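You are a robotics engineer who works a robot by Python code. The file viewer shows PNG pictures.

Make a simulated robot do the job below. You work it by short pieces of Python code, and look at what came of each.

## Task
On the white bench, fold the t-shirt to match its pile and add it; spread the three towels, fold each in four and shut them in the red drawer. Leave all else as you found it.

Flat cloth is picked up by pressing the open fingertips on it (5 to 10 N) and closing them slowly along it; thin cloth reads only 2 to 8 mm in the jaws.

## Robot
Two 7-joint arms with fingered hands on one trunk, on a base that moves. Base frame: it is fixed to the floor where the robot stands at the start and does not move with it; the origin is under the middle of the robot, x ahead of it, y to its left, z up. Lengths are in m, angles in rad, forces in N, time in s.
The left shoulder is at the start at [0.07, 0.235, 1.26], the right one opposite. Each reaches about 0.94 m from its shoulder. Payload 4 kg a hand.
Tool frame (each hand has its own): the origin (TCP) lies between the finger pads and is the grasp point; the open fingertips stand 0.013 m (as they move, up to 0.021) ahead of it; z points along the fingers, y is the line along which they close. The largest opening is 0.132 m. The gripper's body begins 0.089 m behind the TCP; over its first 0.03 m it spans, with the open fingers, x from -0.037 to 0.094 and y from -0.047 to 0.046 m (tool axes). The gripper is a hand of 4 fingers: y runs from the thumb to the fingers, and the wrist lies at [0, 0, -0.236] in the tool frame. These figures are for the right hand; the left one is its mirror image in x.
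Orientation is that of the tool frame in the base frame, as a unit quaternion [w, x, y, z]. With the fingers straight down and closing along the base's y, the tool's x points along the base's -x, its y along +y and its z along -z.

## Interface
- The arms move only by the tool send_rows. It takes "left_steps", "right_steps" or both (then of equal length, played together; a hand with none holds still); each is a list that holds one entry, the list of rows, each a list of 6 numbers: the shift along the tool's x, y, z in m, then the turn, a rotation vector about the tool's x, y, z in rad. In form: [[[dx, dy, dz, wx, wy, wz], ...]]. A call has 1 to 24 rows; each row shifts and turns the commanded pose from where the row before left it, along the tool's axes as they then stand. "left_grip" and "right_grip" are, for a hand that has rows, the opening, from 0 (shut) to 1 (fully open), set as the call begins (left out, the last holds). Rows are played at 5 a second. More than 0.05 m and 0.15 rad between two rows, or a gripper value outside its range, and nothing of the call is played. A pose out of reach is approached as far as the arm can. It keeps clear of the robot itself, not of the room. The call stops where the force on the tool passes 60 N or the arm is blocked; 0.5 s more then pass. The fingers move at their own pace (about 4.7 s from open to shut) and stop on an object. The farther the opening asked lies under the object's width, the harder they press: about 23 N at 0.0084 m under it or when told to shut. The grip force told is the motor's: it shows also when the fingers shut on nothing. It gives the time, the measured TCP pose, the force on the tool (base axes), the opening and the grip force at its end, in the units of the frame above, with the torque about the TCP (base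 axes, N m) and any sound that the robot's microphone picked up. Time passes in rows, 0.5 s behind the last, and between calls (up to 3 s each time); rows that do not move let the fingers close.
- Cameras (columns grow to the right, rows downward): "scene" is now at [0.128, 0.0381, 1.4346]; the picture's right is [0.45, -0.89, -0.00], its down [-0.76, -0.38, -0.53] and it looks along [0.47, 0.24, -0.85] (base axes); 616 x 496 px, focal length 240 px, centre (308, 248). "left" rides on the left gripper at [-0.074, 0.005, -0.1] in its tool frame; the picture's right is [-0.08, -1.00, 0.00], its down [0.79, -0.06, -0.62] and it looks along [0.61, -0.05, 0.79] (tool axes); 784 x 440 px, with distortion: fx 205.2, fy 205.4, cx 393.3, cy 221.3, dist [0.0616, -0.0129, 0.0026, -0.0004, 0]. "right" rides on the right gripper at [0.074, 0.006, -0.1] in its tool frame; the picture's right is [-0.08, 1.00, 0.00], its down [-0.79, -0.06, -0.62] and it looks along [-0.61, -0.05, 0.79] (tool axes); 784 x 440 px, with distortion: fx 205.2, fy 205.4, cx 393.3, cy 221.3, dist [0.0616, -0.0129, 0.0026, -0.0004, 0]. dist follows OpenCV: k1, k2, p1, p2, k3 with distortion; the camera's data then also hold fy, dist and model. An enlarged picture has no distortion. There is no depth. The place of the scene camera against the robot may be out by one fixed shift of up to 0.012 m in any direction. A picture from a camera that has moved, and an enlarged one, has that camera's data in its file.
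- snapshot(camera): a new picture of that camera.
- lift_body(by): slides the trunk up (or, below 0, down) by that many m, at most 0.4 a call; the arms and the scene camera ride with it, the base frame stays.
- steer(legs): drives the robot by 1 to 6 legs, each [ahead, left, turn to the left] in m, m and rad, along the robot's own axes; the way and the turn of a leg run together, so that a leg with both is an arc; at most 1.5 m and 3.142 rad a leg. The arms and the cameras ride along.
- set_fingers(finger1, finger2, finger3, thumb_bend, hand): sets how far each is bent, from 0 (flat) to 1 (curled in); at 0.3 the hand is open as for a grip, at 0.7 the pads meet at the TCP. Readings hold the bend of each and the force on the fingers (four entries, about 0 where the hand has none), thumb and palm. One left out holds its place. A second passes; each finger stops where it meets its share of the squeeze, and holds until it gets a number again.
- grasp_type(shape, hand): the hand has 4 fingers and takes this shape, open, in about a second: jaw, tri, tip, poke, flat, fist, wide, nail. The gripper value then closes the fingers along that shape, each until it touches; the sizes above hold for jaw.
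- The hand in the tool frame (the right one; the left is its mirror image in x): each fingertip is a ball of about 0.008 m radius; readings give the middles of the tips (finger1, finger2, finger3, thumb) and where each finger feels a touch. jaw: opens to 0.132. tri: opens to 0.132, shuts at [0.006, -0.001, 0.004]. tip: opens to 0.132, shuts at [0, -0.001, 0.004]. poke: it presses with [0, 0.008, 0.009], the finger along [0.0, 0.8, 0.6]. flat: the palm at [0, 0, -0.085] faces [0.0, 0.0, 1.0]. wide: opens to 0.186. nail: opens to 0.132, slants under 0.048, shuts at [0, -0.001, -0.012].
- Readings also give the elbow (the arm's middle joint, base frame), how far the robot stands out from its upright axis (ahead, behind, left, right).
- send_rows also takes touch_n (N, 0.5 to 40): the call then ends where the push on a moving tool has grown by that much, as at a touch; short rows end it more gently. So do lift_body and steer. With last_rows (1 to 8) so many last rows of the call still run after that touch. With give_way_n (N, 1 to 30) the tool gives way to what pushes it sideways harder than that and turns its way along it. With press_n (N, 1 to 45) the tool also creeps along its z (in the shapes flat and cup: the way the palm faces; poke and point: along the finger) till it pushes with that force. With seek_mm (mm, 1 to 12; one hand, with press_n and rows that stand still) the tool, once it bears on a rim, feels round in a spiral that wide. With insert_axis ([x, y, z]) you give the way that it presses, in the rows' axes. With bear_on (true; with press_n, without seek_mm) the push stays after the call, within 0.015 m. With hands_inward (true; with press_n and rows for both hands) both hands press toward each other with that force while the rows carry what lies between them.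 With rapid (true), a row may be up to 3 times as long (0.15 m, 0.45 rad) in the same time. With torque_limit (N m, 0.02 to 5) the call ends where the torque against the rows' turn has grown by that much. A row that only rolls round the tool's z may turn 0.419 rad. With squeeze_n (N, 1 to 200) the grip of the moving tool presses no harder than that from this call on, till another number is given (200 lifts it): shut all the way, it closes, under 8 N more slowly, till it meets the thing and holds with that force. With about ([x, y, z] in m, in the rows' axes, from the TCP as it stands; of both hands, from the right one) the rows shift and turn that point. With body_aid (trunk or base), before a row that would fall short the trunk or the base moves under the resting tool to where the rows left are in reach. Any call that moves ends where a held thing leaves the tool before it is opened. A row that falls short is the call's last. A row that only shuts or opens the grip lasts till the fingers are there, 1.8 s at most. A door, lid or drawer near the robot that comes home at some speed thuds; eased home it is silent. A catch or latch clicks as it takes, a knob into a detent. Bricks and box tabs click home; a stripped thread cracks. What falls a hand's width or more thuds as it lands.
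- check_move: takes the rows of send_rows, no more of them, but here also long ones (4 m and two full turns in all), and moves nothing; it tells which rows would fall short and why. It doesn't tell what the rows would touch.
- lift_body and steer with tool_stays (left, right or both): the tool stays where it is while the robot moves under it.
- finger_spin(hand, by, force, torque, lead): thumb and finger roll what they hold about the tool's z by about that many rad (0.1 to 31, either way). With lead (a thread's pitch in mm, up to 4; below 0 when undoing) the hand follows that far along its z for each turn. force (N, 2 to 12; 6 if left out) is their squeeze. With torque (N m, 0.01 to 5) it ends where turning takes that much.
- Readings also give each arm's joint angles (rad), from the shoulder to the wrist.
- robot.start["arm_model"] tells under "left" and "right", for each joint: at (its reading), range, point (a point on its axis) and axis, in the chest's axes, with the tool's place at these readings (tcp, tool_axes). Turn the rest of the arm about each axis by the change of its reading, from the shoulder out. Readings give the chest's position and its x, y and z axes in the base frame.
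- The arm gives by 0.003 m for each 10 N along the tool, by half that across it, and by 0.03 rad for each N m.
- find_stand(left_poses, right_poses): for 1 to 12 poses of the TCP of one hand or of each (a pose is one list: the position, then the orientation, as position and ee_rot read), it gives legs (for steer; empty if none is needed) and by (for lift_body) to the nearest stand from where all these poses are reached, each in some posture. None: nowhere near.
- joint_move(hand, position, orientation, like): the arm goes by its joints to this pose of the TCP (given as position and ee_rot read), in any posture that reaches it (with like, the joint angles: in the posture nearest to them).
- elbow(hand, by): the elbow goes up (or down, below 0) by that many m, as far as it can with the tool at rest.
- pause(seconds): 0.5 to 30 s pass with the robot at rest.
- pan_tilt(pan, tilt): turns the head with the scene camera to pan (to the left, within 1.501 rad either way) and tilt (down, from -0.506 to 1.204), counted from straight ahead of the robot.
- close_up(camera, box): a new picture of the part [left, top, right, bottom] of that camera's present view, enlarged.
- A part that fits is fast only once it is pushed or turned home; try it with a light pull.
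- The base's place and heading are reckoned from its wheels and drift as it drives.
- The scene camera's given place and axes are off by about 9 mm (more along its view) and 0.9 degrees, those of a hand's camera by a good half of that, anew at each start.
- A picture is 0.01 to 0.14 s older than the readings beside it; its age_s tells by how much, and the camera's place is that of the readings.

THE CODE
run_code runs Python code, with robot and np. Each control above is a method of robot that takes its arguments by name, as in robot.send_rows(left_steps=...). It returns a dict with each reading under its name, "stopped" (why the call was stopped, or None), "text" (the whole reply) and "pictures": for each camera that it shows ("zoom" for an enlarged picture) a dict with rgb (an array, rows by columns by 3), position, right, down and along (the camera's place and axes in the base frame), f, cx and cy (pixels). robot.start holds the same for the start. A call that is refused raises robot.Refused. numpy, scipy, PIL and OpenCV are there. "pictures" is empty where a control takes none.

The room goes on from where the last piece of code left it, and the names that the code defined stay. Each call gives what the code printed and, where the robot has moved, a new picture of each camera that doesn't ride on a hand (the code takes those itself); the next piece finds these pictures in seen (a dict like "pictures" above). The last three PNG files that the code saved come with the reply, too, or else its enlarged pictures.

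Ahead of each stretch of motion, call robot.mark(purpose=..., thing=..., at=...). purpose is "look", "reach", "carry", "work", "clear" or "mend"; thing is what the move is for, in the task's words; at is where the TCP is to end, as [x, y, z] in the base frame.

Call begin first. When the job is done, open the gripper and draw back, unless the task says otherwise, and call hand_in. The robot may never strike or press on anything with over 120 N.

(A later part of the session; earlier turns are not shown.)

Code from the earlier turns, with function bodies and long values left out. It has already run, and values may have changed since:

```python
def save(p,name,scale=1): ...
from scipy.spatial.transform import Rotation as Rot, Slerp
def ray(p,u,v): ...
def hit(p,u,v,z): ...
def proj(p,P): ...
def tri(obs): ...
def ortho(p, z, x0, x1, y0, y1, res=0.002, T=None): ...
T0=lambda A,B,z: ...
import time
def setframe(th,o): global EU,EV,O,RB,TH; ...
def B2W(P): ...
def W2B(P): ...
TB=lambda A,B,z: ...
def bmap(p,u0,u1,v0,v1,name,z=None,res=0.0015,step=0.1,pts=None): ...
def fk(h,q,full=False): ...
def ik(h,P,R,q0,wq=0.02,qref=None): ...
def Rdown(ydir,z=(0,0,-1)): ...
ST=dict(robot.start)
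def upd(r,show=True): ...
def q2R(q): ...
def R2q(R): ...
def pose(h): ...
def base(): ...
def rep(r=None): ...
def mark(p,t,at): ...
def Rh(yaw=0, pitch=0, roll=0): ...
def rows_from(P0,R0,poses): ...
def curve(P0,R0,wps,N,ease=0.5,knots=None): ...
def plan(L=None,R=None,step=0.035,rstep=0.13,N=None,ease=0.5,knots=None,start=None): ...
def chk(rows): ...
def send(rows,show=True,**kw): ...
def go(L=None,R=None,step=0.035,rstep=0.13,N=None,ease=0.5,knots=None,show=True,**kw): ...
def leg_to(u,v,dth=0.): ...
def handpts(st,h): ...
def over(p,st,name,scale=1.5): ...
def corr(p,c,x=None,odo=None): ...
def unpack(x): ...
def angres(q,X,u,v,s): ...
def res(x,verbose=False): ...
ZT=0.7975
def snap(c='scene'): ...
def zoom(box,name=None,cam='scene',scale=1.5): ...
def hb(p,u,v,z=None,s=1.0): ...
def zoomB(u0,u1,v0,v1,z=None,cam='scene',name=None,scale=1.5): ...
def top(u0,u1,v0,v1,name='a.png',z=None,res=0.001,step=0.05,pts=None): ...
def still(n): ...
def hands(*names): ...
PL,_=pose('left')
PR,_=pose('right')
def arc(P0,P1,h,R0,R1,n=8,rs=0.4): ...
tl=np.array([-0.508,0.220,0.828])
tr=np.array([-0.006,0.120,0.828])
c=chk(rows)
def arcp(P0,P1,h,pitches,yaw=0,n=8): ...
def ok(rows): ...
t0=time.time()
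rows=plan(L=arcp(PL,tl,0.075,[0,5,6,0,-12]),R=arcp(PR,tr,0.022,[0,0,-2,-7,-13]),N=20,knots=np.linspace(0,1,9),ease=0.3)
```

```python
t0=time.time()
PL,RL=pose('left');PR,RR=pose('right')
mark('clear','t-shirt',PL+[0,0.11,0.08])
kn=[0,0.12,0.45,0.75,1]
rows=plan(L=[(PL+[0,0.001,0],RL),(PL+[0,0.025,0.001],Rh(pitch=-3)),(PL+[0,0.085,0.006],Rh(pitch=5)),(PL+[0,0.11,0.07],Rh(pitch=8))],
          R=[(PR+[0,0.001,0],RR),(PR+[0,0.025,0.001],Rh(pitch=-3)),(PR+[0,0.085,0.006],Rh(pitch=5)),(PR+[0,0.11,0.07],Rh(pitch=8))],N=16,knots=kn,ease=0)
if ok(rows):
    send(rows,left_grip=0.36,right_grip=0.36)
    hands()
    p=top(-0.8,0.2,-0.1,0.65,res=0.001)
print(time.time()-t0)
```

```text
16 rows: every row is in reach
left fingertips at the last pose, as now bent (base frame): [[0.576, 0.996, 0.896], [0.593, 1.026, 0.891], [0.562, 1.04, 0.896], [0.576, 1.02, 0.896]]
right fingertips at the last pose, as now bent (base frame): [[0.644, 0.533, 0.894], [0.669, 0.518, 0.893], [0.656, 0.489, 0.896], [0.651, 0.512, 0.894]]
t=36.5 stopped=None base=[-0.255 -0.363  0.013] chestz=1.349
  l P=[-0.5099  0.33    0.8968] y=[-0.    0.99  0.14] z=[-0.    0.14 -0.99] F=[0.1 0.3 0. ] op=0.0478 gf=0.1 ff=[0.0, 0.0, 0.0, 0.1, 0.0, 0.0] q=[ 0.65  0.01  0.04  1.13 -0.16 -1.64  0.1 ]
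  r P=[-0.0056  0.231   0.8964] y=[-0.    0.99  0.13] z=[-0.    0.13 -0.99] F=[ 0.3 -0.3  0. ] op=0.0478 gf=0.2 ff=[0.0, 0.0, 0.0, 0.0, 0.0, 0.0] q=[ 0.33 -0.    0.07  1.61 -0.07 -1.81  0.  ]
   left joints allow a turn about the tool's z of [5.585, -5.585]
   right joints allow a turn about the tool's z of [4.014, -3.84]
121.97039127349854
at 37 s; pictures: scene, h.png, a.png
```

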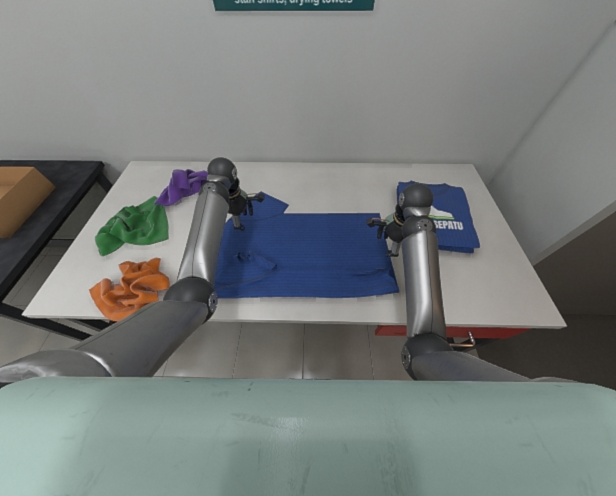

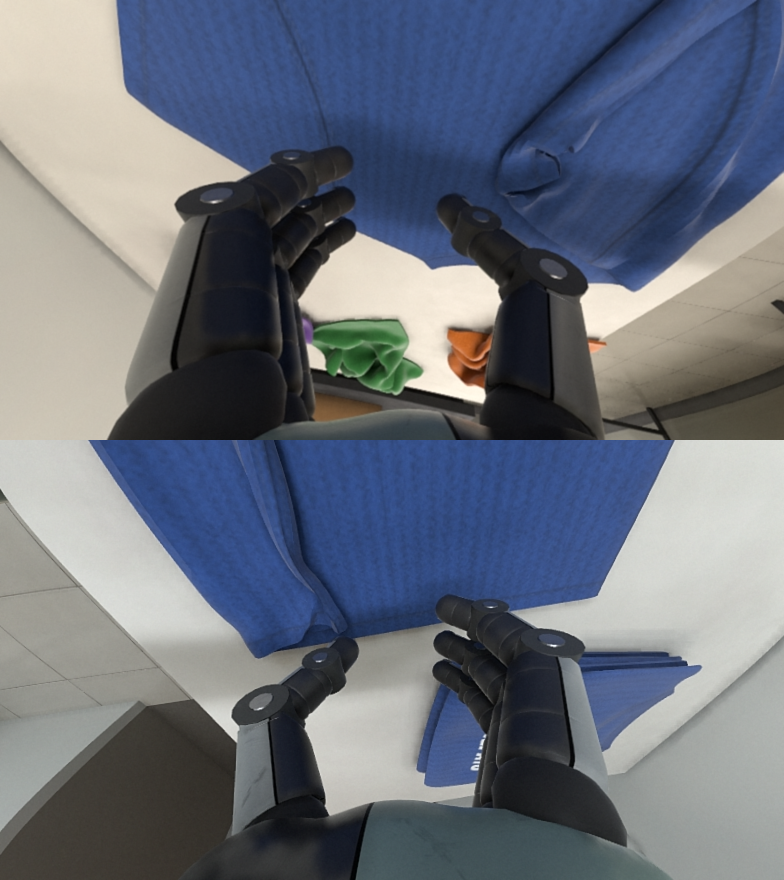

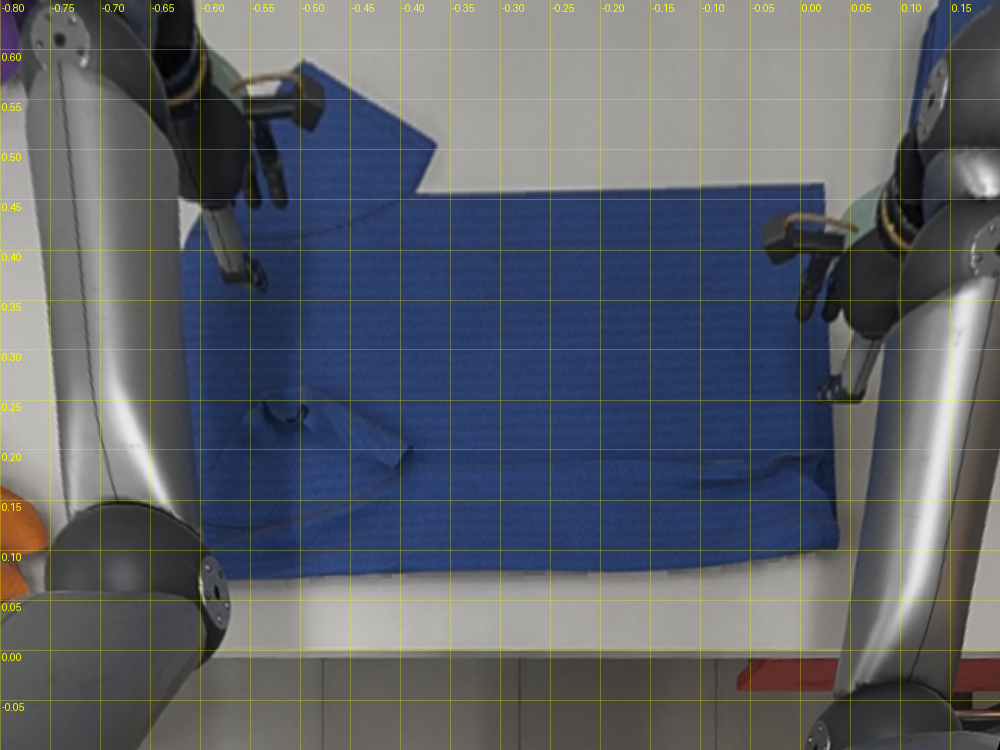

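```python
zoomB(-0.62,-0.35,0.06,0.33,name='a.png')
zoom([470,0,784,310],'b.png',cam='left',scale=1.3)
zoom([130,40,420,260],'c.png',cam='right',scale=1.3)
```

```text
at 37 s; pictures: a.png, b.png, c.png
```

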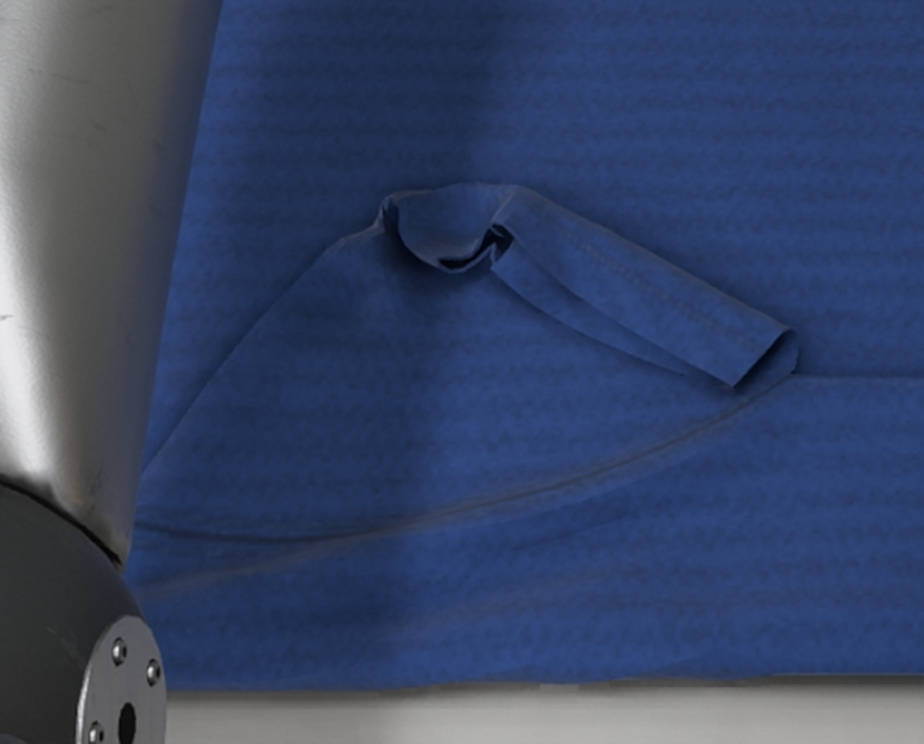

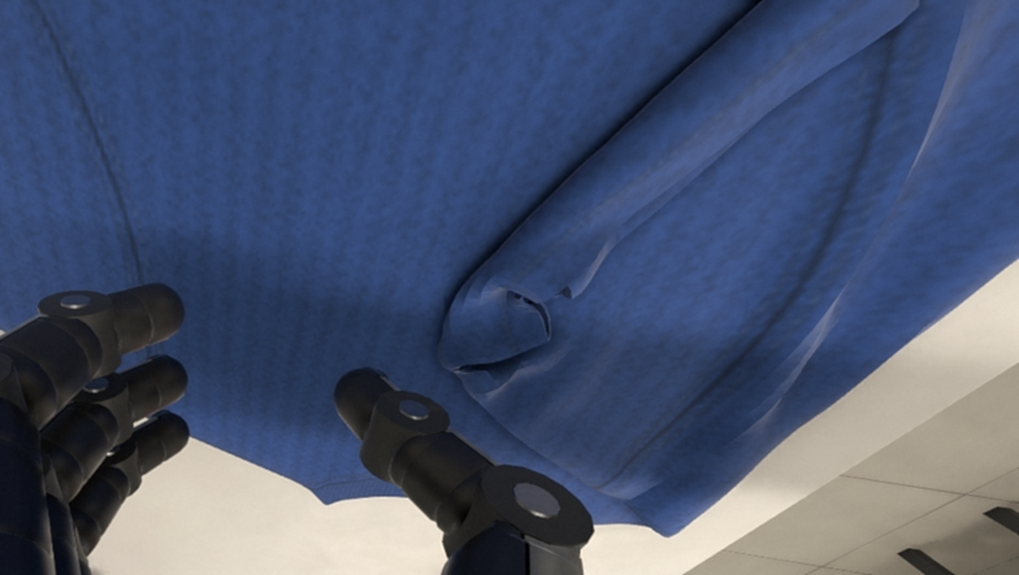

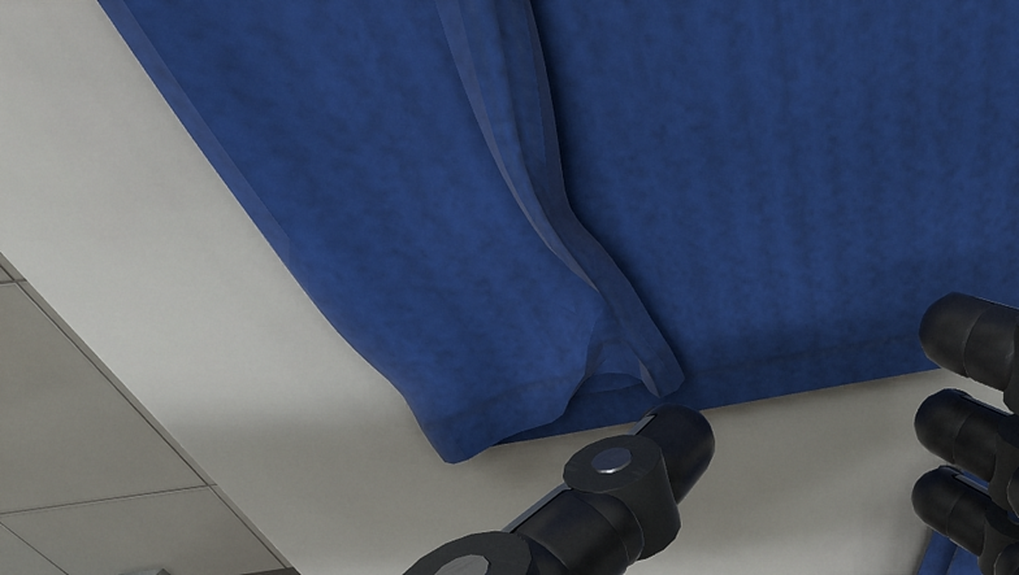

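```python
t0=time.time()
Rs=Rh(yaw=-25,pitch=-7); d=np.array([np.sin(np.radians(25)),np.cos(np.radians(25)),0])
A=np.array([-0.515,0.152,0.8305])
mark('mend','t-shirt sleeve',A+d*0.17)
rows=plan(L=[(A+d*0.04+[0,0,0.035],Rh(yaw=-20,pitch=0)),(A+[0,0,0.004],Rs),(A+d*0.03,Rs),(A+d*0.14-[0,0,0.002],Rs),(A+d*0.17+[-0.02,0.0,0.055],Rh(yaw=-10,pitch=6))],N=24,knots=[0,0.22,0.36,0.48,0.82,1],ease=0.1)
if ok(rows):
    send(rows)
    zoomB(-0.62,-0.30,0.04,0.36,name='a.png'); save(snap('left'),'b.png')
print(time.time()-t0)
```

```text
24 rows: every row is in reach
left fingertips at the last pose, as now bent (base frame): [[0.607, 0.952, 0.884], [0.603, 0.974, 0.884], [0.599, 0.997, 0.884], [0.539, 0.963, 0.879]]
t=41.7 stopped=None base=[-0.255 -0.363  0.013] chestz=1.349
  l P=[-0.4623  0.3057  0.8859] y=[0.17 0.98 0.11] z=[ 0.02  0.11 -0.99] F=[ 0.  -0.2  0.4] op=0.0478 gf=0.1 ff=[0.0, 0.0, 0.0, 0.0, 0.1, 0.0] q=[ 0.59 -0.04  0.01  1.2  -0.18 -1.67  0.  ]
  r P=[-0.0054  0.2305  0.8965] y=[-0.    0.99  0.13] z=[-0.    0.13 -0.99] F=[0.2 0.  0.2] op=0.0478 gf=0.1 ff=[0.1, 0.1, 0.0, 0.0, 0.0, 0.1] q=[ 0.33 -0.    0.07  1.61 -0.07 -1.81  0.  ]
   left joints allow a turn about the tool's z of [4.538, -4.712]
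65.85578393936157
at 42 s; pictures: scene, a.png, b.png
```

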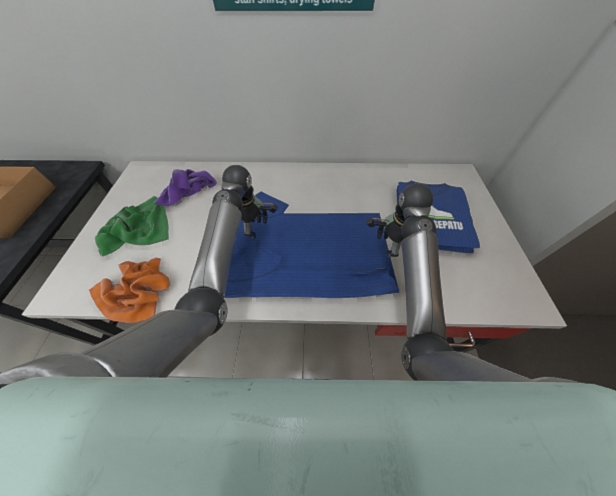

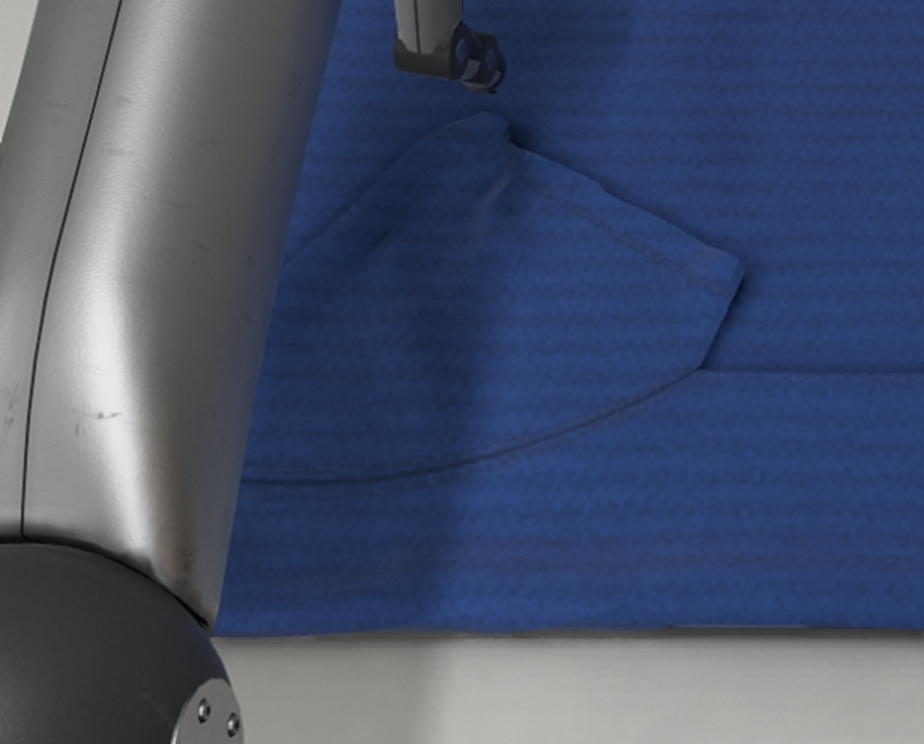

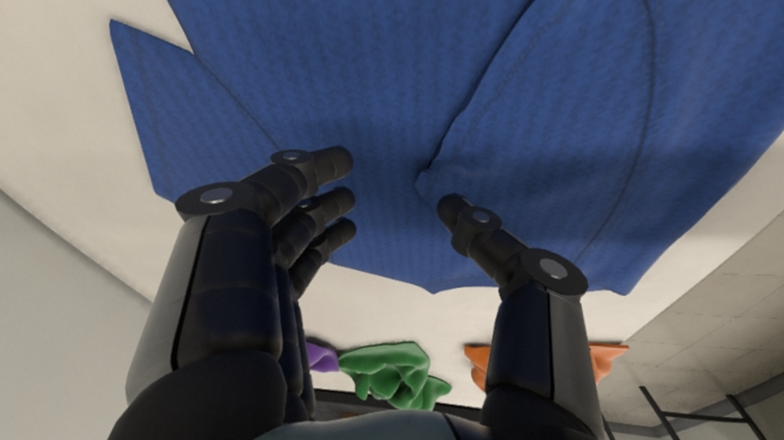

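```python
t0=time.time()
mark('reach','t-shirt',[-0.495,0.549,0.88])
r=upd(robot.steer(legs=[leg_to(-0.255,-0.13)]))
p=top(-0.8,0.55,0.1,0.85,res=0.0012)
hands()
print(time.time()-t0)
```

```text
t=44.4 stopped=None base=[-0.256 -0.119 -0.005] chestz=1.349
  l P=[-0.4552  0.5529  0.8854] y=[0.19 0.98 0.11] z=[ 0.02  0.11 -0.99] F=[0.1 0.4 0.8] op=0.0478 gf=0.1 ff=[0.1, 0.1, 0.0, 0.0, 0.0, 0.0] q=[ 0.59 -0.04  0.01  1.2  -0.18 -1.67  0.  ]
  r P=[0.0012 0.4723 0.8964] y=[0.01 0.99 0.13] z=[ 0.    0.13 -0.99] F=[0.3 0.3 0.1] op=0.0478 gf=0.0 ff=[0.0, 0.0, 0.0, 0.1, 0.1, 0.0] q=[ 0.33 -0.    0.07  1.61 -0.07 -1.81  0.  ]
5.616308212280273
at 44 s; pictures: scene, a.png, h.png
```

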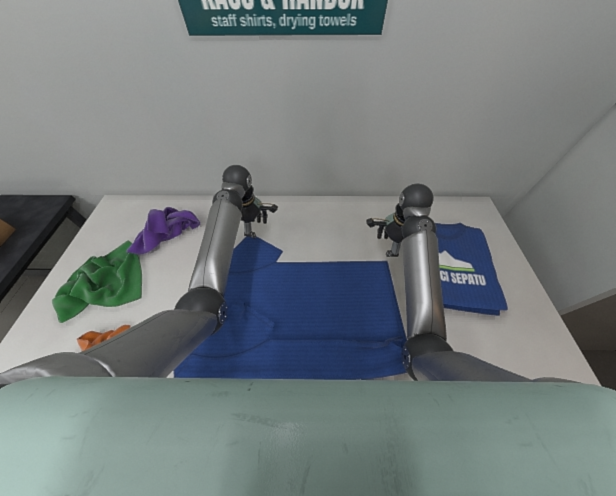

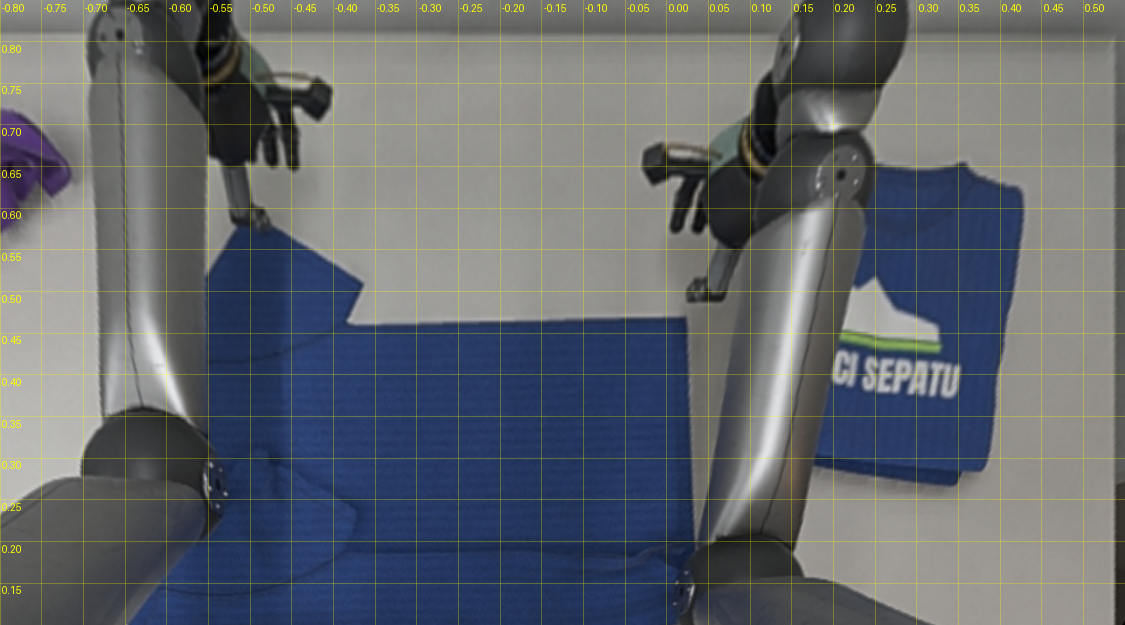

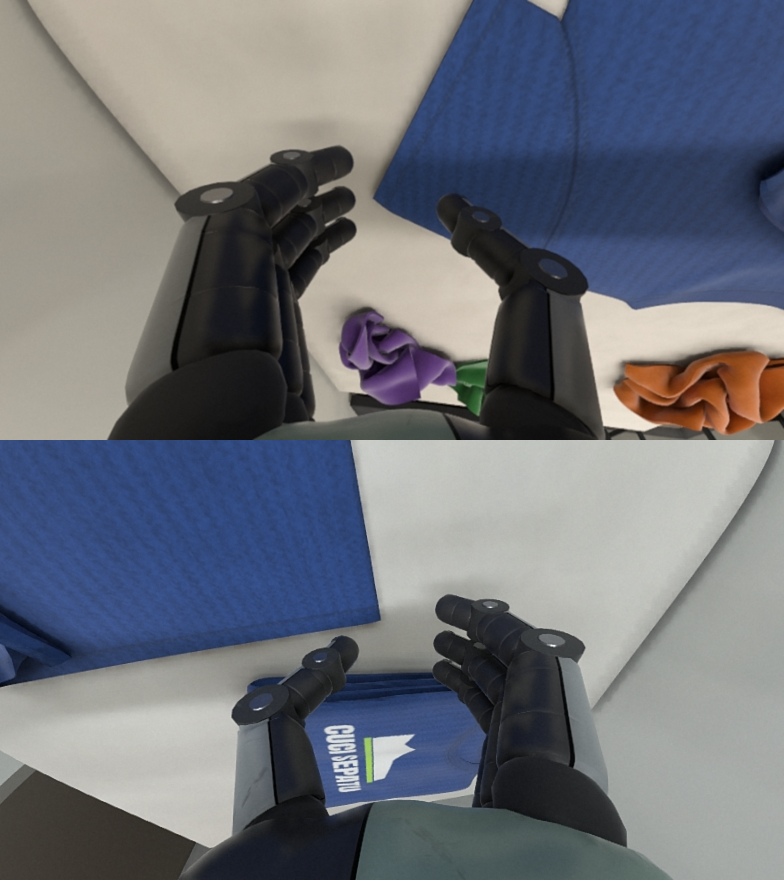

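```python
t0=time.time()
Lp=snap('left');Rp=snap('right')
a=hb(Lp,373,197,ZT+0.004); b=hb(Rp,380,180,ZT+0.004); print(a,b,hb(Lp,562,21,ZT+0.004),hb(Lp,632,308,ZT+0.004))
def pinch(hs,shift,n=7,force=7,extra=3):
    rows={h:[[0,shift[i]/n,0,0,0,0]]*n+still(extra) for i,h in enumerate(hs)}
    return send(rows,press_n=force,**{h+'_grip':0 for h in hs})
gl=np.array([a[0]+0.004,a[1]-0.012-0.029,0.822]); gr=np.array([b[0]-0.030,b[1]-0.004-0.029,0.822])
mark('reach','t-shirt',gl)
rows=plan(L=[(gl,Rh())],R=[(gr,Rh())],N=8)
if ok(rows):
    send(rows,left_grip=0.32,right_grip=0.32)
    send({'left':still(4),'right':still(4)},press_n=6)
    hands('a.png')
    mark('work','t-shirt',gl+[0,-0.02,-0.006])
    pinch(['left','right'],[-0.019,-0.019],n=6,extra=5)
    print(ST['left_fingertips'],ST['right_fingertips'])
    hands('b.png')
print(time.time()-t0)
```

```text
[-0.4951  0.5885  0.8015] [0.0258 0.4672 0.8015] [-0.3829  0.4572  0.8015] [-0.6645  0.2873  0.8015]
8 rows: every row is in reach
left fingertips at the last pose, as now bent (base frame): [[0.826, 1.067, 0.817], [0.818, 1.088, 0.817], [0.811, 1.11, 0.817], [0.757, 1.066, 0.819]]
right fingertips at the last pose, as now bent (base frame): [[0.869, 0.614, 0.818], [0.877, 0.592, 0.818], [0.884, 0.571, 0.818], [0.815, 0.57, 0.82]]
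t=46.8 stopped=None base=[-0.256 -0.119 -0.005] chestz=1.349
  l P=[-0.4911  0.5479  0.8217] y=[0. 1. 0.] z=[ 0.  0. -1.] F=[0.3 0.2 0.7] op=0.0433 gf=0.0 ff=[0.0, 0.0, 0.0, 0.0, 0.0, 0.1] q=[ 0.65  0.01  0.01  0.92 -0.1  -1.56  0.08]
  r P=[-0.0042  0.4341  0.8219] y=[0. 1. 0.] z=[ 0.  0. -1.] F=[ 0.1  0.1 -0.1] op=0.0420 gf=0.1 ff=[0.0, 0.1, 0.1, 0.0, 0.0, 0.0] q=[ 0.27  0.    0.05  1.49 -0.06 -1.76  0.01]
   left joints allow a turn about the tool's z of [4.363, -4.363]
   right joints allow a turn about the tool's z of [4.014, -4.014]
t=48.0 stopped=None base=[-0.256 -0.119 -0.005] chestz=1.349
  l P=[-0.4909  0.5479  0.8177] y=[0. 1. 0.] z=[ 0.  0. -1.] F=[-0.1 -0.3  5.3] op=0.0425 gf=0.2 ff=[0.0, 0.0, 0.1, 0.0, 0.1, 0.0] q=[ 0.66  0.01  0.01  0.89 -0.1  -1.55  0.08]
  r P=[-0.005  0.434  0.816] y=[0.   1.   0.01] z=[ 0.    0.01 -1.  ] F=[0.1 0.2 5.2] op=0.0423 gf=0.1 ff=[0.1, 0.0, 0.0, 0.0, 0.0, 0.0] q=[ 0.27  0.    0.05  1.48 -0.06 -1.74  0.02]
   left_mean force [0.17, 0.0, 2.28]
   right_mean force [0.09, -0.11, 1.79]
   left joints allow a turn about the tool's z of [4.189, -4.189]
   right joints allow a turn about the tool's z of [4.014, -4.014]
t=50.8 stopped=None base=[-0.256 -0.119 -0.005] chestz=1.349
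  l P=[-0.4914  0.5283  0.8176] y=[0. 1. 0.] z=[ 0.  0. -1.] F=[ 0.1 -1.2  5.8] op=0.0000 gf=23.1 ff=[0.0, 0.0, 0.1, 0.0, 0.0, 0.0] q=[ 0.58  0.    0.02  1.02 -0.1  -1.6   0.08]
  r P=[-0.0052  0.4155  0.8161] y=[0.   1.   0.01] z=[ 0.    0.01 -1.  ] F=[ 0.1 -0.1  3.9] op=0.0000 gf=23.6 ff=[0.0, 0.0, 0.1, 0.0, 0.1, 0.0] q=[ 0.22  0.    0.05  1.55 -0.06 -1.75  0.01]
   left_mean force [-0.09, -0.39, 7.25]
   right_mean force [0.59, 0.13, 7.56]
   left joints allow a turn about the tool's z of [5.585, -5.411]
   right joints allow a turn about the tool's z of [4.014, -4.014]
[[-0.0239, -0.0071, 0.0011], [-0.0004, 0.0112, 0.0048], [0.0229, -0.0079, 0.0001], [-0.0008, -0.0073, 0.0033]] [[0.023, -0.0004, 0.0043], [-0.0003, 0.0076, 0.0056], [-0.0232, 0.0016, 0.0039], [0.0002, -0.012, 0.0025]]
148.6019308567047
at 51 s; pictures: scene, a.png, b.png
```

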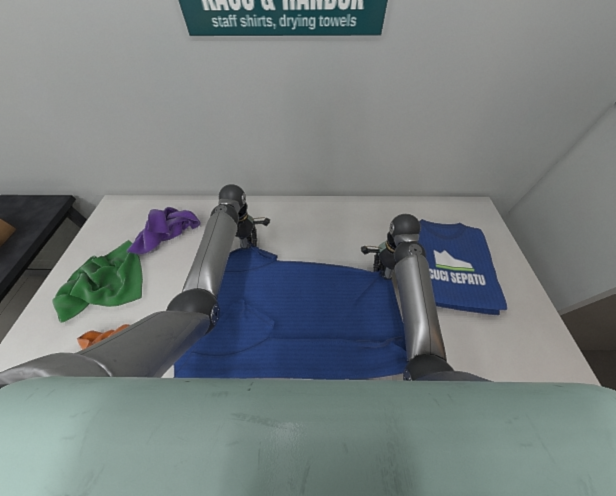

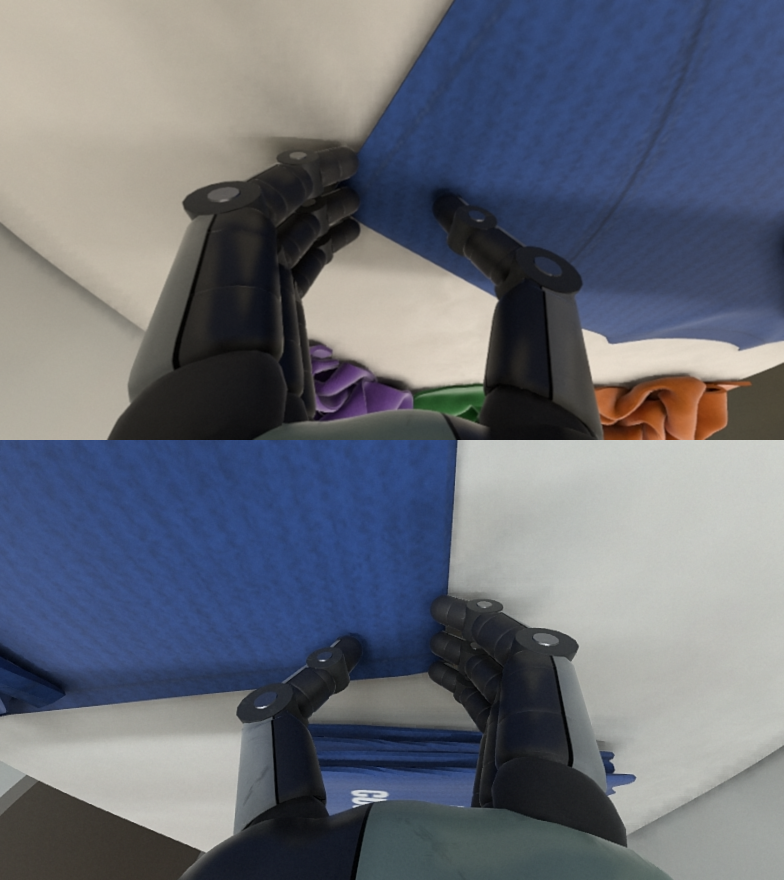

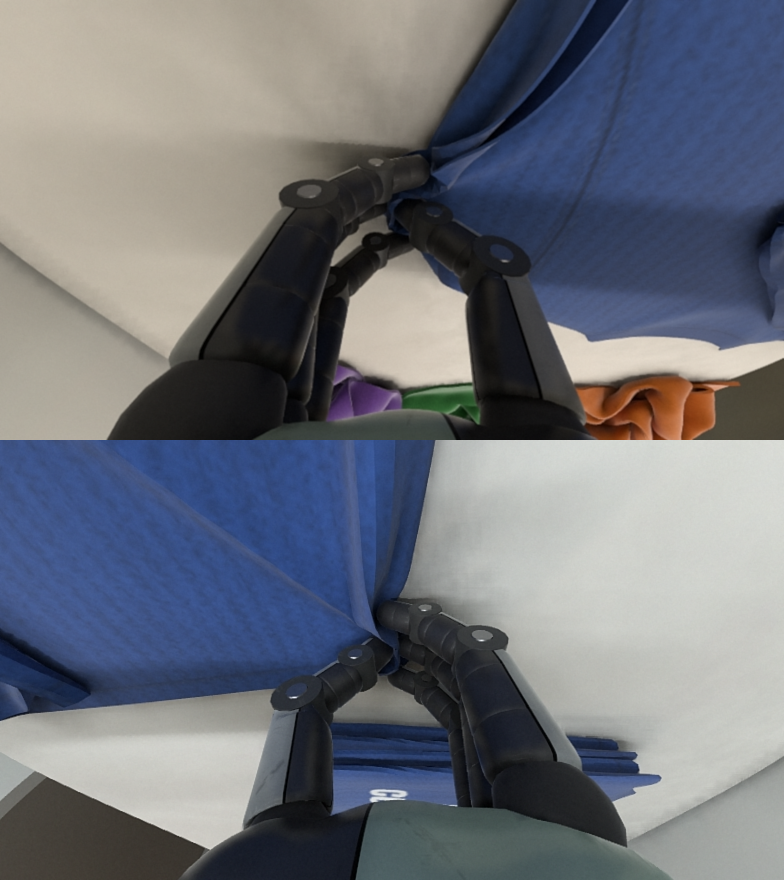

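```python
t0=time.time()
PL,_=pose('left');PR,_=pose('right')
tl=np.array([-0.487,0.170,0.835]); tr=np.array([-0.002,0.298,0.828])
mark('work','t-shirt',tl)
rows=plan(L=arcp(PL,tl,0.09,[0,5,12,18,20]),R=arcp(PR,tr,0.036,[0,3,10,18,22]),N=22,knots=np.linspace(0,1,9),ease=0.3)
if ok(rows):
    send(rows)
    hands()
    p=top(-0.8,0.2,0.1,0.65,res=0.001)
print(time.time()-t0)
```

```text
22 rows: every row is in reach
left fingertips at the last pose, as now bent (base frame): [[0.435, 0.921, 0.831], [0.446, 0.949, 0.832], [0.418, 0.964, 0.831], [0.43, 0.943, 0.828]]
right fingertips at the last pose, as now bent (base frame): [[0.707, 0.552, 0.822], [0.728, 0.535, 0.824], [0.723, 0.509, 0.823], [0.711, 0.529, 0.82]]
t=56.2 stopped=None base=[-0.256 -0.119 -0.005] chestz=1.350
  l P=[-0.4867  0.1685  0.8339] y=[-0.    0.94  0.34] z=[-0.    0.34 -0.94] F=[-0.   0.5  0.9] op=0.0000 gf=22.7 ff=[0.0, 0.0, 0.0, 0.1, 0.0, 0.0] q=[-0.76  0.24 -0.08  2.37 -0.12 -1.25  0.36]
  r P=[-0.0016  0.2967  0.8271] y=[0.   0.93 0.37] z=[-0.    0.37 -0.93] F=[ 0.2 -0.2  1.2] op=0.0000 gf=23.0 ff=[0.0, 0.1, 0.1, 0.1, 0.0, 0.1] q=[-0.37 -0.1   0.13  2.12 -0.09 -1.37 -0.07]
   left joints allow a turn about the tool's z of [5.061, -1.222]
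   right joints allow a turn about the tool's z of [0.873, -4.887]
179.73598313331604
at 57 s; pictures: scene, h.png, a.png
```

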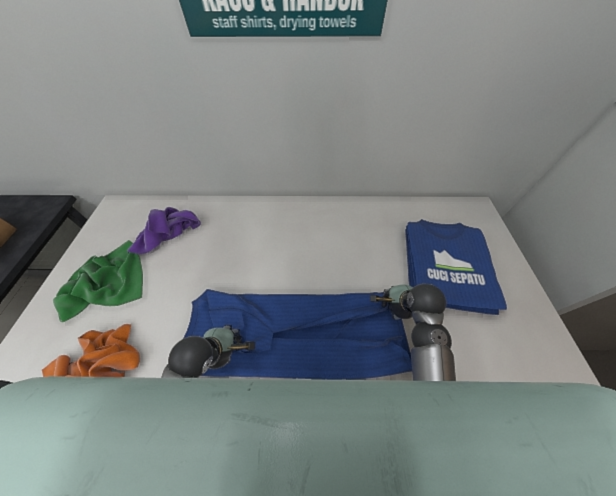

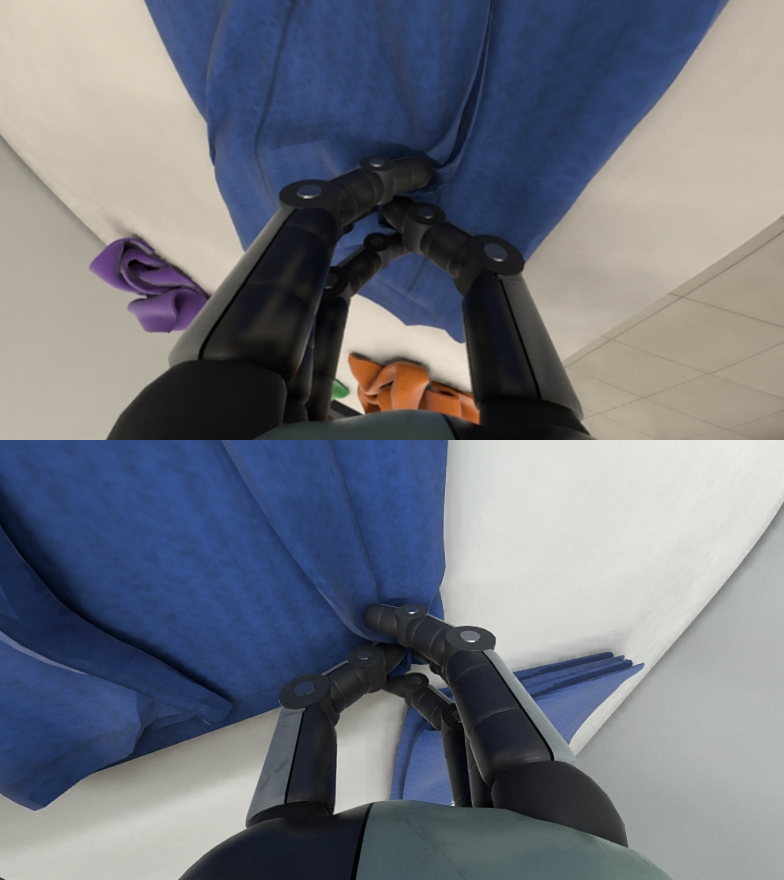

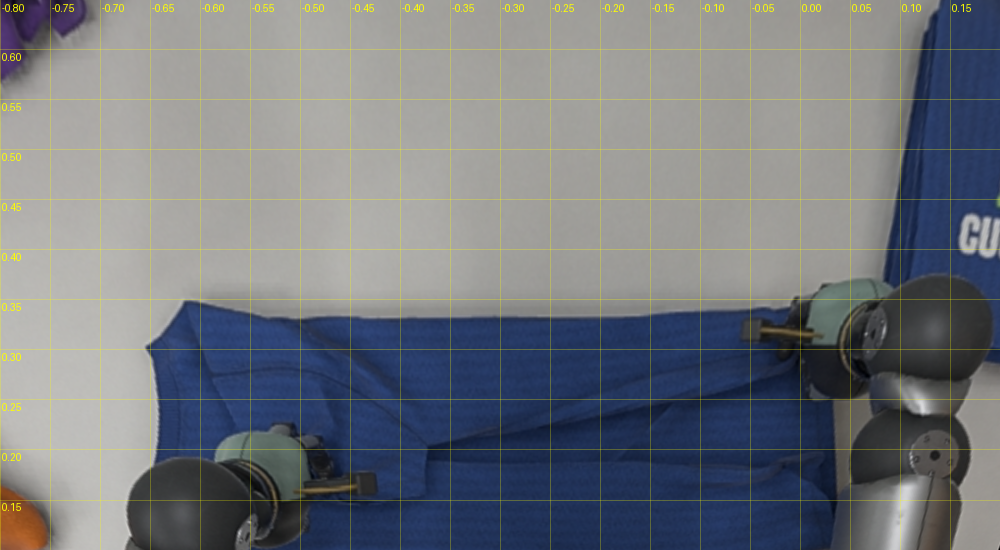

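```python
t0=time.time()
PL,RL=pose('left');PR,RR=pose('right')
mark('clear','t-shirt',[PL[0],0.10,0.90])
kn=[0,0.1,0.36,0.76,1]
rows=plan(L=[(PL+[0,0.002,0.001],Rh(pitch=17)),([PL[0],PL[1]+0.006,0.8385],Rh(pitch=-4)),([PL[0]+0.005,0.085,0.8375],Rh(pitch=-4)),([PL[0],0.09,0.895],Rh(pitch=6))],
          R=[(PR+[0,0.002,0.001],Rh(pitch=19)),([PR[0],PR[1]+0.006,0.831],Rh(pitch=-5)),([PR[0],0.215,0.830],Rh(pitch=-5)),([PR[0],0.20,0.895],Rh(pitch=8))],N=19,knots=kn,ease=0)
if ok(rows):
    send(rows,left_grip=0.36,right_grip=0.36)
    hands()
    p=top(-0.8,0.2,0.1,0.5,res=0.001)
print(time.time()-t0)
```

```text
19 rows: left hand would fall short: row 18, 19 (row 18: the arm would meet the robot's body; short by 0.012 m and 0.035 rad; the last pose is in reach with the trunk moved by 0.05 m; with body_aid the robot looks for a place from which the rows are in reach)
left fingertips at the last pose, as now bent (base frame): [[0.361, 0.894, 0.893], [0.375, 0.924, 0.889], [0.343, 0.937, 0.894], [0.36, 0.918, 0.893]]
right fingertips at the last pose, as now bent (base frame): [[0.612, 0.518, 0.893], [0.64, 0.504, 0.889], [0.628, 0.475, 0.893], [0.624, 0.498, 0.893]]
0.19548296928405762
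at 57 s; pictures: scene
```

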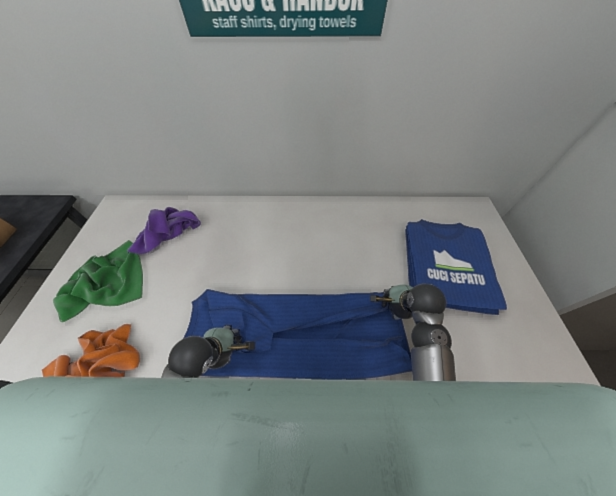

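```python
t0=time.time()
rows=plan(L=[(PL+[0,0.002,0.001],Rh(pitch=17)),([PL[0],PL[1]+0.006,0.8385],Rh(pitch=-4)),([PL[0]+0.005,0.087,0.8375],Rh(pitch=-4)),([PL[0]-0.02,0.10,0.878],Rh(pitch=0))],
          R=[(PR+[0,0.002,0.001],Rh(pitch=19)),([PR[0],PR[1]+0.006,0.831],Rh(pitch=-5)),([PR[0],0.215,0.830],Rh(pitch=-5)),([PR[0],0.20,0.885],Rh(pitch=4))],N=19,knots=kn,ease=0)
if ok(rows):
    send(rows,left_grip=0.36,right_grip=0.36)
    hands()
    p=top(-0.8,0.2,0.1,0.5,res=0.001)
print(time.time()-t0)
```

```text
19 rows: every row is in reach
left fingertips at the last pose, as now bent (base frame): [[0.363, 0.916, 0.877], [0.377, 0.945, 0.87], [0.346, 0.959, 0.878], [0.362, 0.94, 0.876]]
right fingertips at the last pose, as now bent (base frame): [[0.612, 0.518, 0.884], [0.64, 0.503, 0.878], [0.628, 0.475, 0.884], [0.624, 0.498, 0.883]]
t=61.7 stopped=None base=[-0.256 -0.119 -0.005] chestz=1.350
  l P=[-0.5062  0.1004  0.8771] y=[0. 1. 0.] z=[ 0.  0. -1.] F=[ 0.4 -0.   0.5] op=0.0476 gf=0.0 ff=[0.0, 0.0, 0.0, 0.1, 0.1, 0.0] q=[-0.71 -0.13  0.12  2.51 -0.09 -1.78 -0.09]
  r P=[-0.0015  0.2005  0.8841] y=[-0.    1.    0.07] z=[-0.    0.07 -1.  ] F=[0.2 0.  0.1] op=0.0472 gf=0.2 ff=[0.0, 0.0, 0.1, 0.0, 0.0, 0.1] q=[-0.4  -0.08  0.11  2.35 -0.06 -1.88 -0.08]
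   left joints allow a turn about the tool's z of [0.698, -3.142]
   right joints allow a turn about the tool's z of [3.142, -0.873]
120.19001293182373
at 62 s; pictures: scene, h.png, a.png
```

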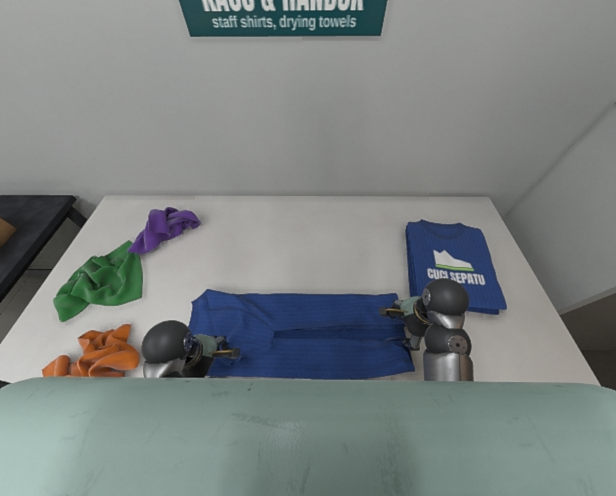

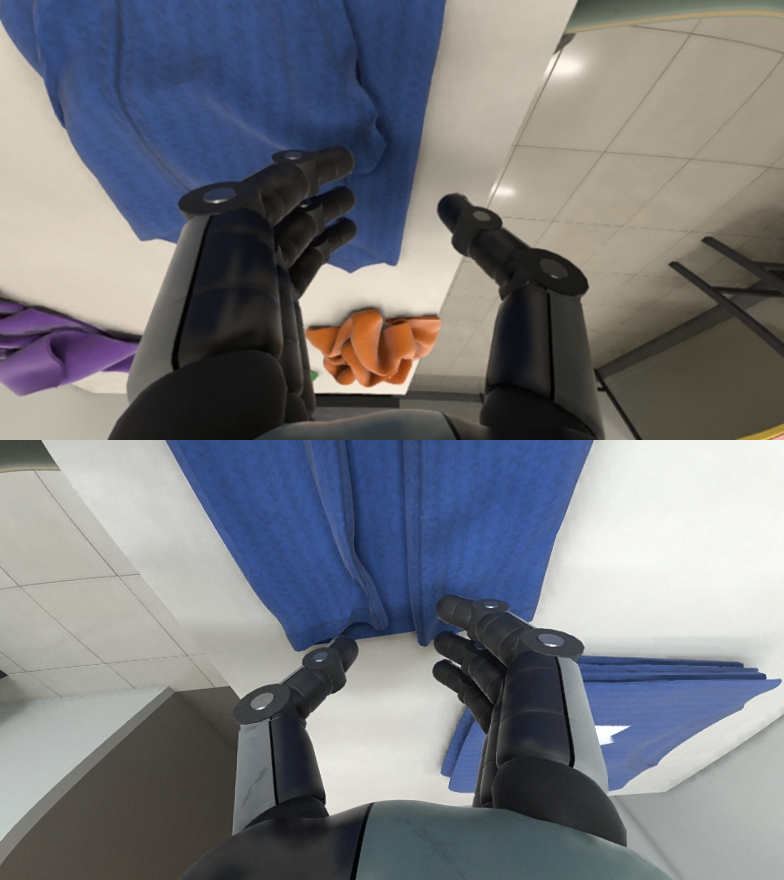

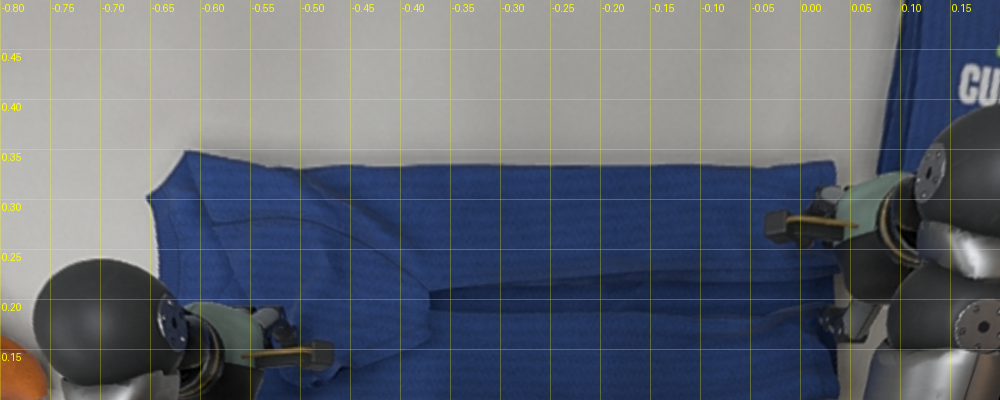

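```python
t0=time.time()
mark('reach','t-shirt hem',[0.0,0.31,0.87])
r=upd(robot.steer(legs=[leg_to(-0.12,-0.225)]))
p=top(-0.8,0.55,-0.05,0.85,res=0.0011)
zoomB(-0.72,-0.33,0.03,0.40,name='b.png')
print(time.time()-t0)
```

```text
t=63.7 stopped=None base=[-0.113 -0.227  0.006] chestz=1.350
  l P=[-0.3636 -0.0094  0.8776] y=[-0.  1.  0.] z=[-0.  0. -1.] F=[ 0.4 -0.4  0.3] op=0.0476 gf=0.1 ff=[0.0, 0.0, 0.1, 0.0, 0.1, 0.1] q=[-0.71 -0.13  0.12  2.51 -0.09 -1.78 -0.09]
  r P=[0.1413 0.0938 0.8839] y=[-0.01  1.    0.07] z=[-0.    0.07 -1.  ] F=[ 0.2 -0.1  0.1] op=0.0472 gf=0.0 ff=[0.1, 0.1, 0.0, 0.0, 0.0, 0.1] q=[-0.4  -0.08  0.11  2.35 -0.06 -1.88 -0.08]
4.191542148590088
at 64 s; pictures: scene, a.png, b.png
```

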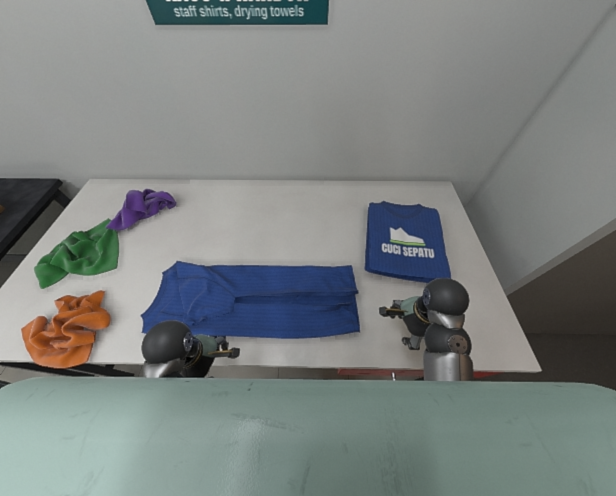

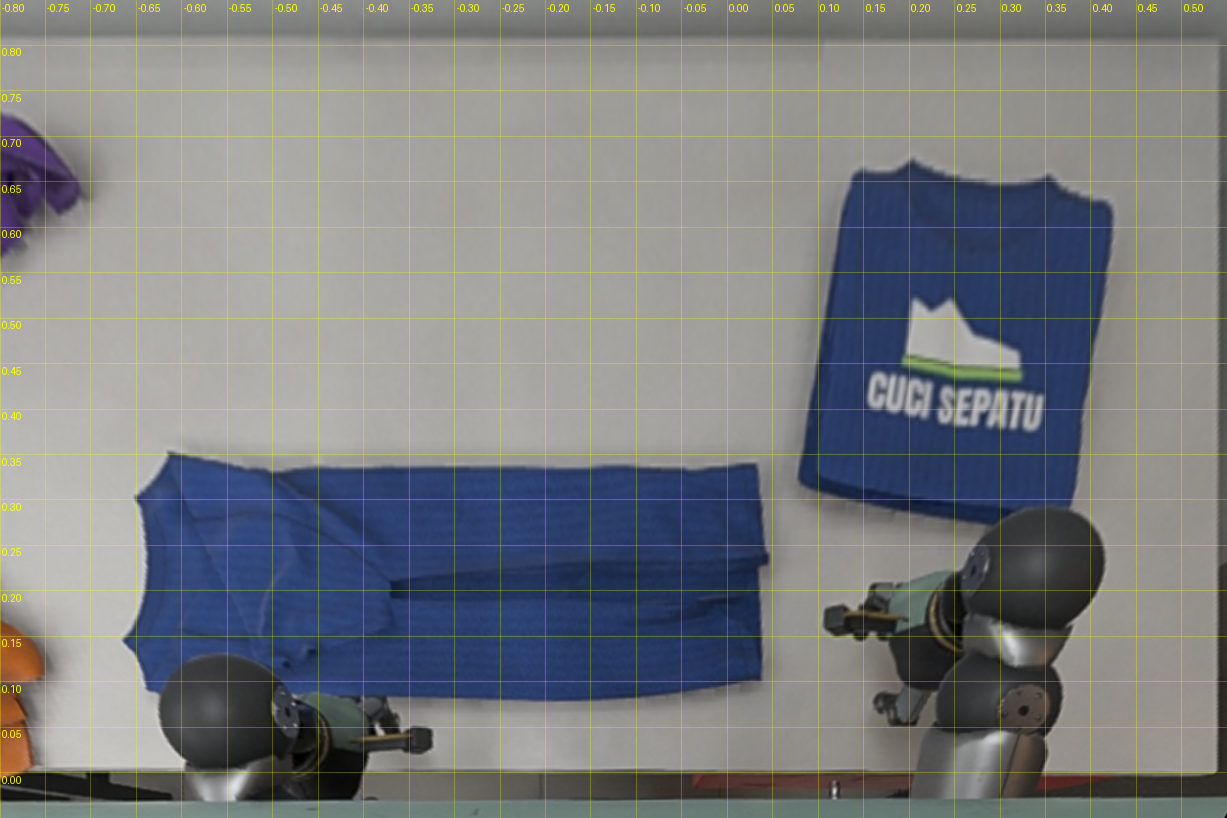

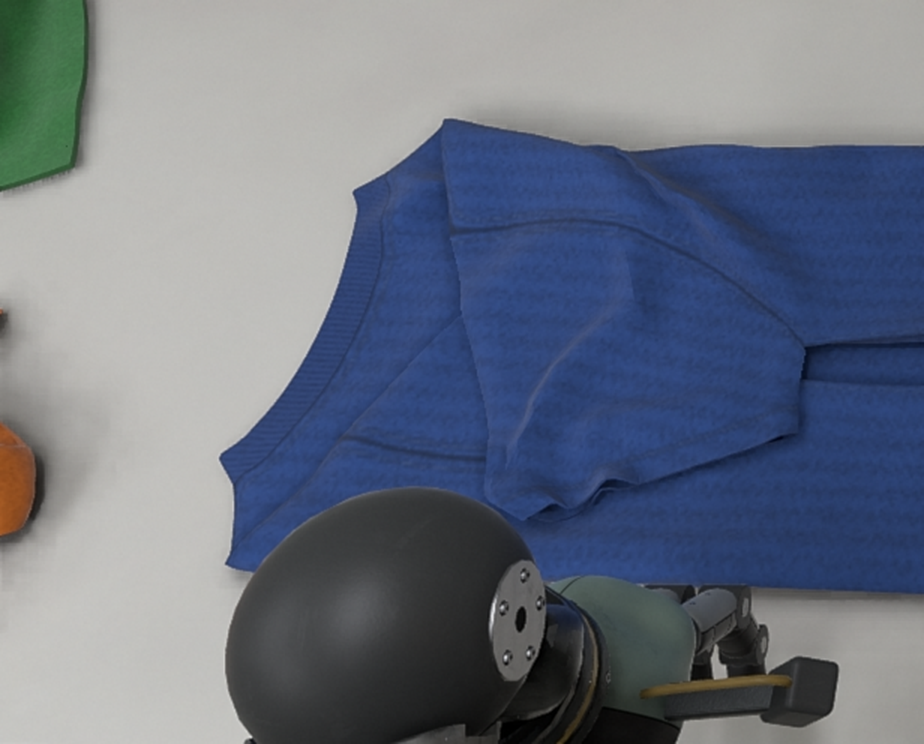

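```python
t0=time.time()
Rg=Rh(yaw=90,pitch=8)
gl=np.array([0.007,0.311,0.823]); gr=np.array([0.008,0.129,0.823])
mark('reach','t-shirt hem',gl)
rows=plan(L=[([-0.2,0.2,0.885],Rh(yaw=35,pitch=4)),(gl+[-0.01,0,0.04],Rh(yaw=86,pitch=8)),(gl,Rg)],R=[([0.08,0.11,0.88],Rh(yaw=35,pitch=4)),(gr+[0.004,0,0.04],Rh(yaw=86,pitch=8)),(gr,Rg)],N=20,knots=[0,0.42,0.84,1],ease=0.3)
if ok(rows):
    send(rows,left_grip=0.42,right_grip=0.42)
    send({'left':still(5),'right':still(5)},press_n=6)
    hands()
print(time.time()-t0)
```

```text
20 rows: left hand would fall short: row 14, 15, 16, 17, 18, 19, 20 (row 14: the arm would meet the robot's body; short by 0.03 m and 0.122 rad; no clear posture reaches the last pose from here; it does with the base 0.0 m ahead and -0.2 to the left; it does with the tool turned by [-0.244, -0.087, 0.0] rad about the base axes; with body_aid the robot looks for a place from which the rows are in reach)
left fingertips at the last pose, as now bent (base frame): [[0.746, 0.568, 0.823], [0.724, 0.56, 0.823], [0.703, 0.551, 0.823], [0.746, 0.498, 0.816]]
right fingertips at the last pose, as now bent (base frame): [[0.531, 0.49, 0.823], [0.553, 0.497, 0.823], [0.575, 0.505, 0.823], [0.575, 0.436, 0.815]]
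0.36819982528686523
at 64 s; pictures: scene
```

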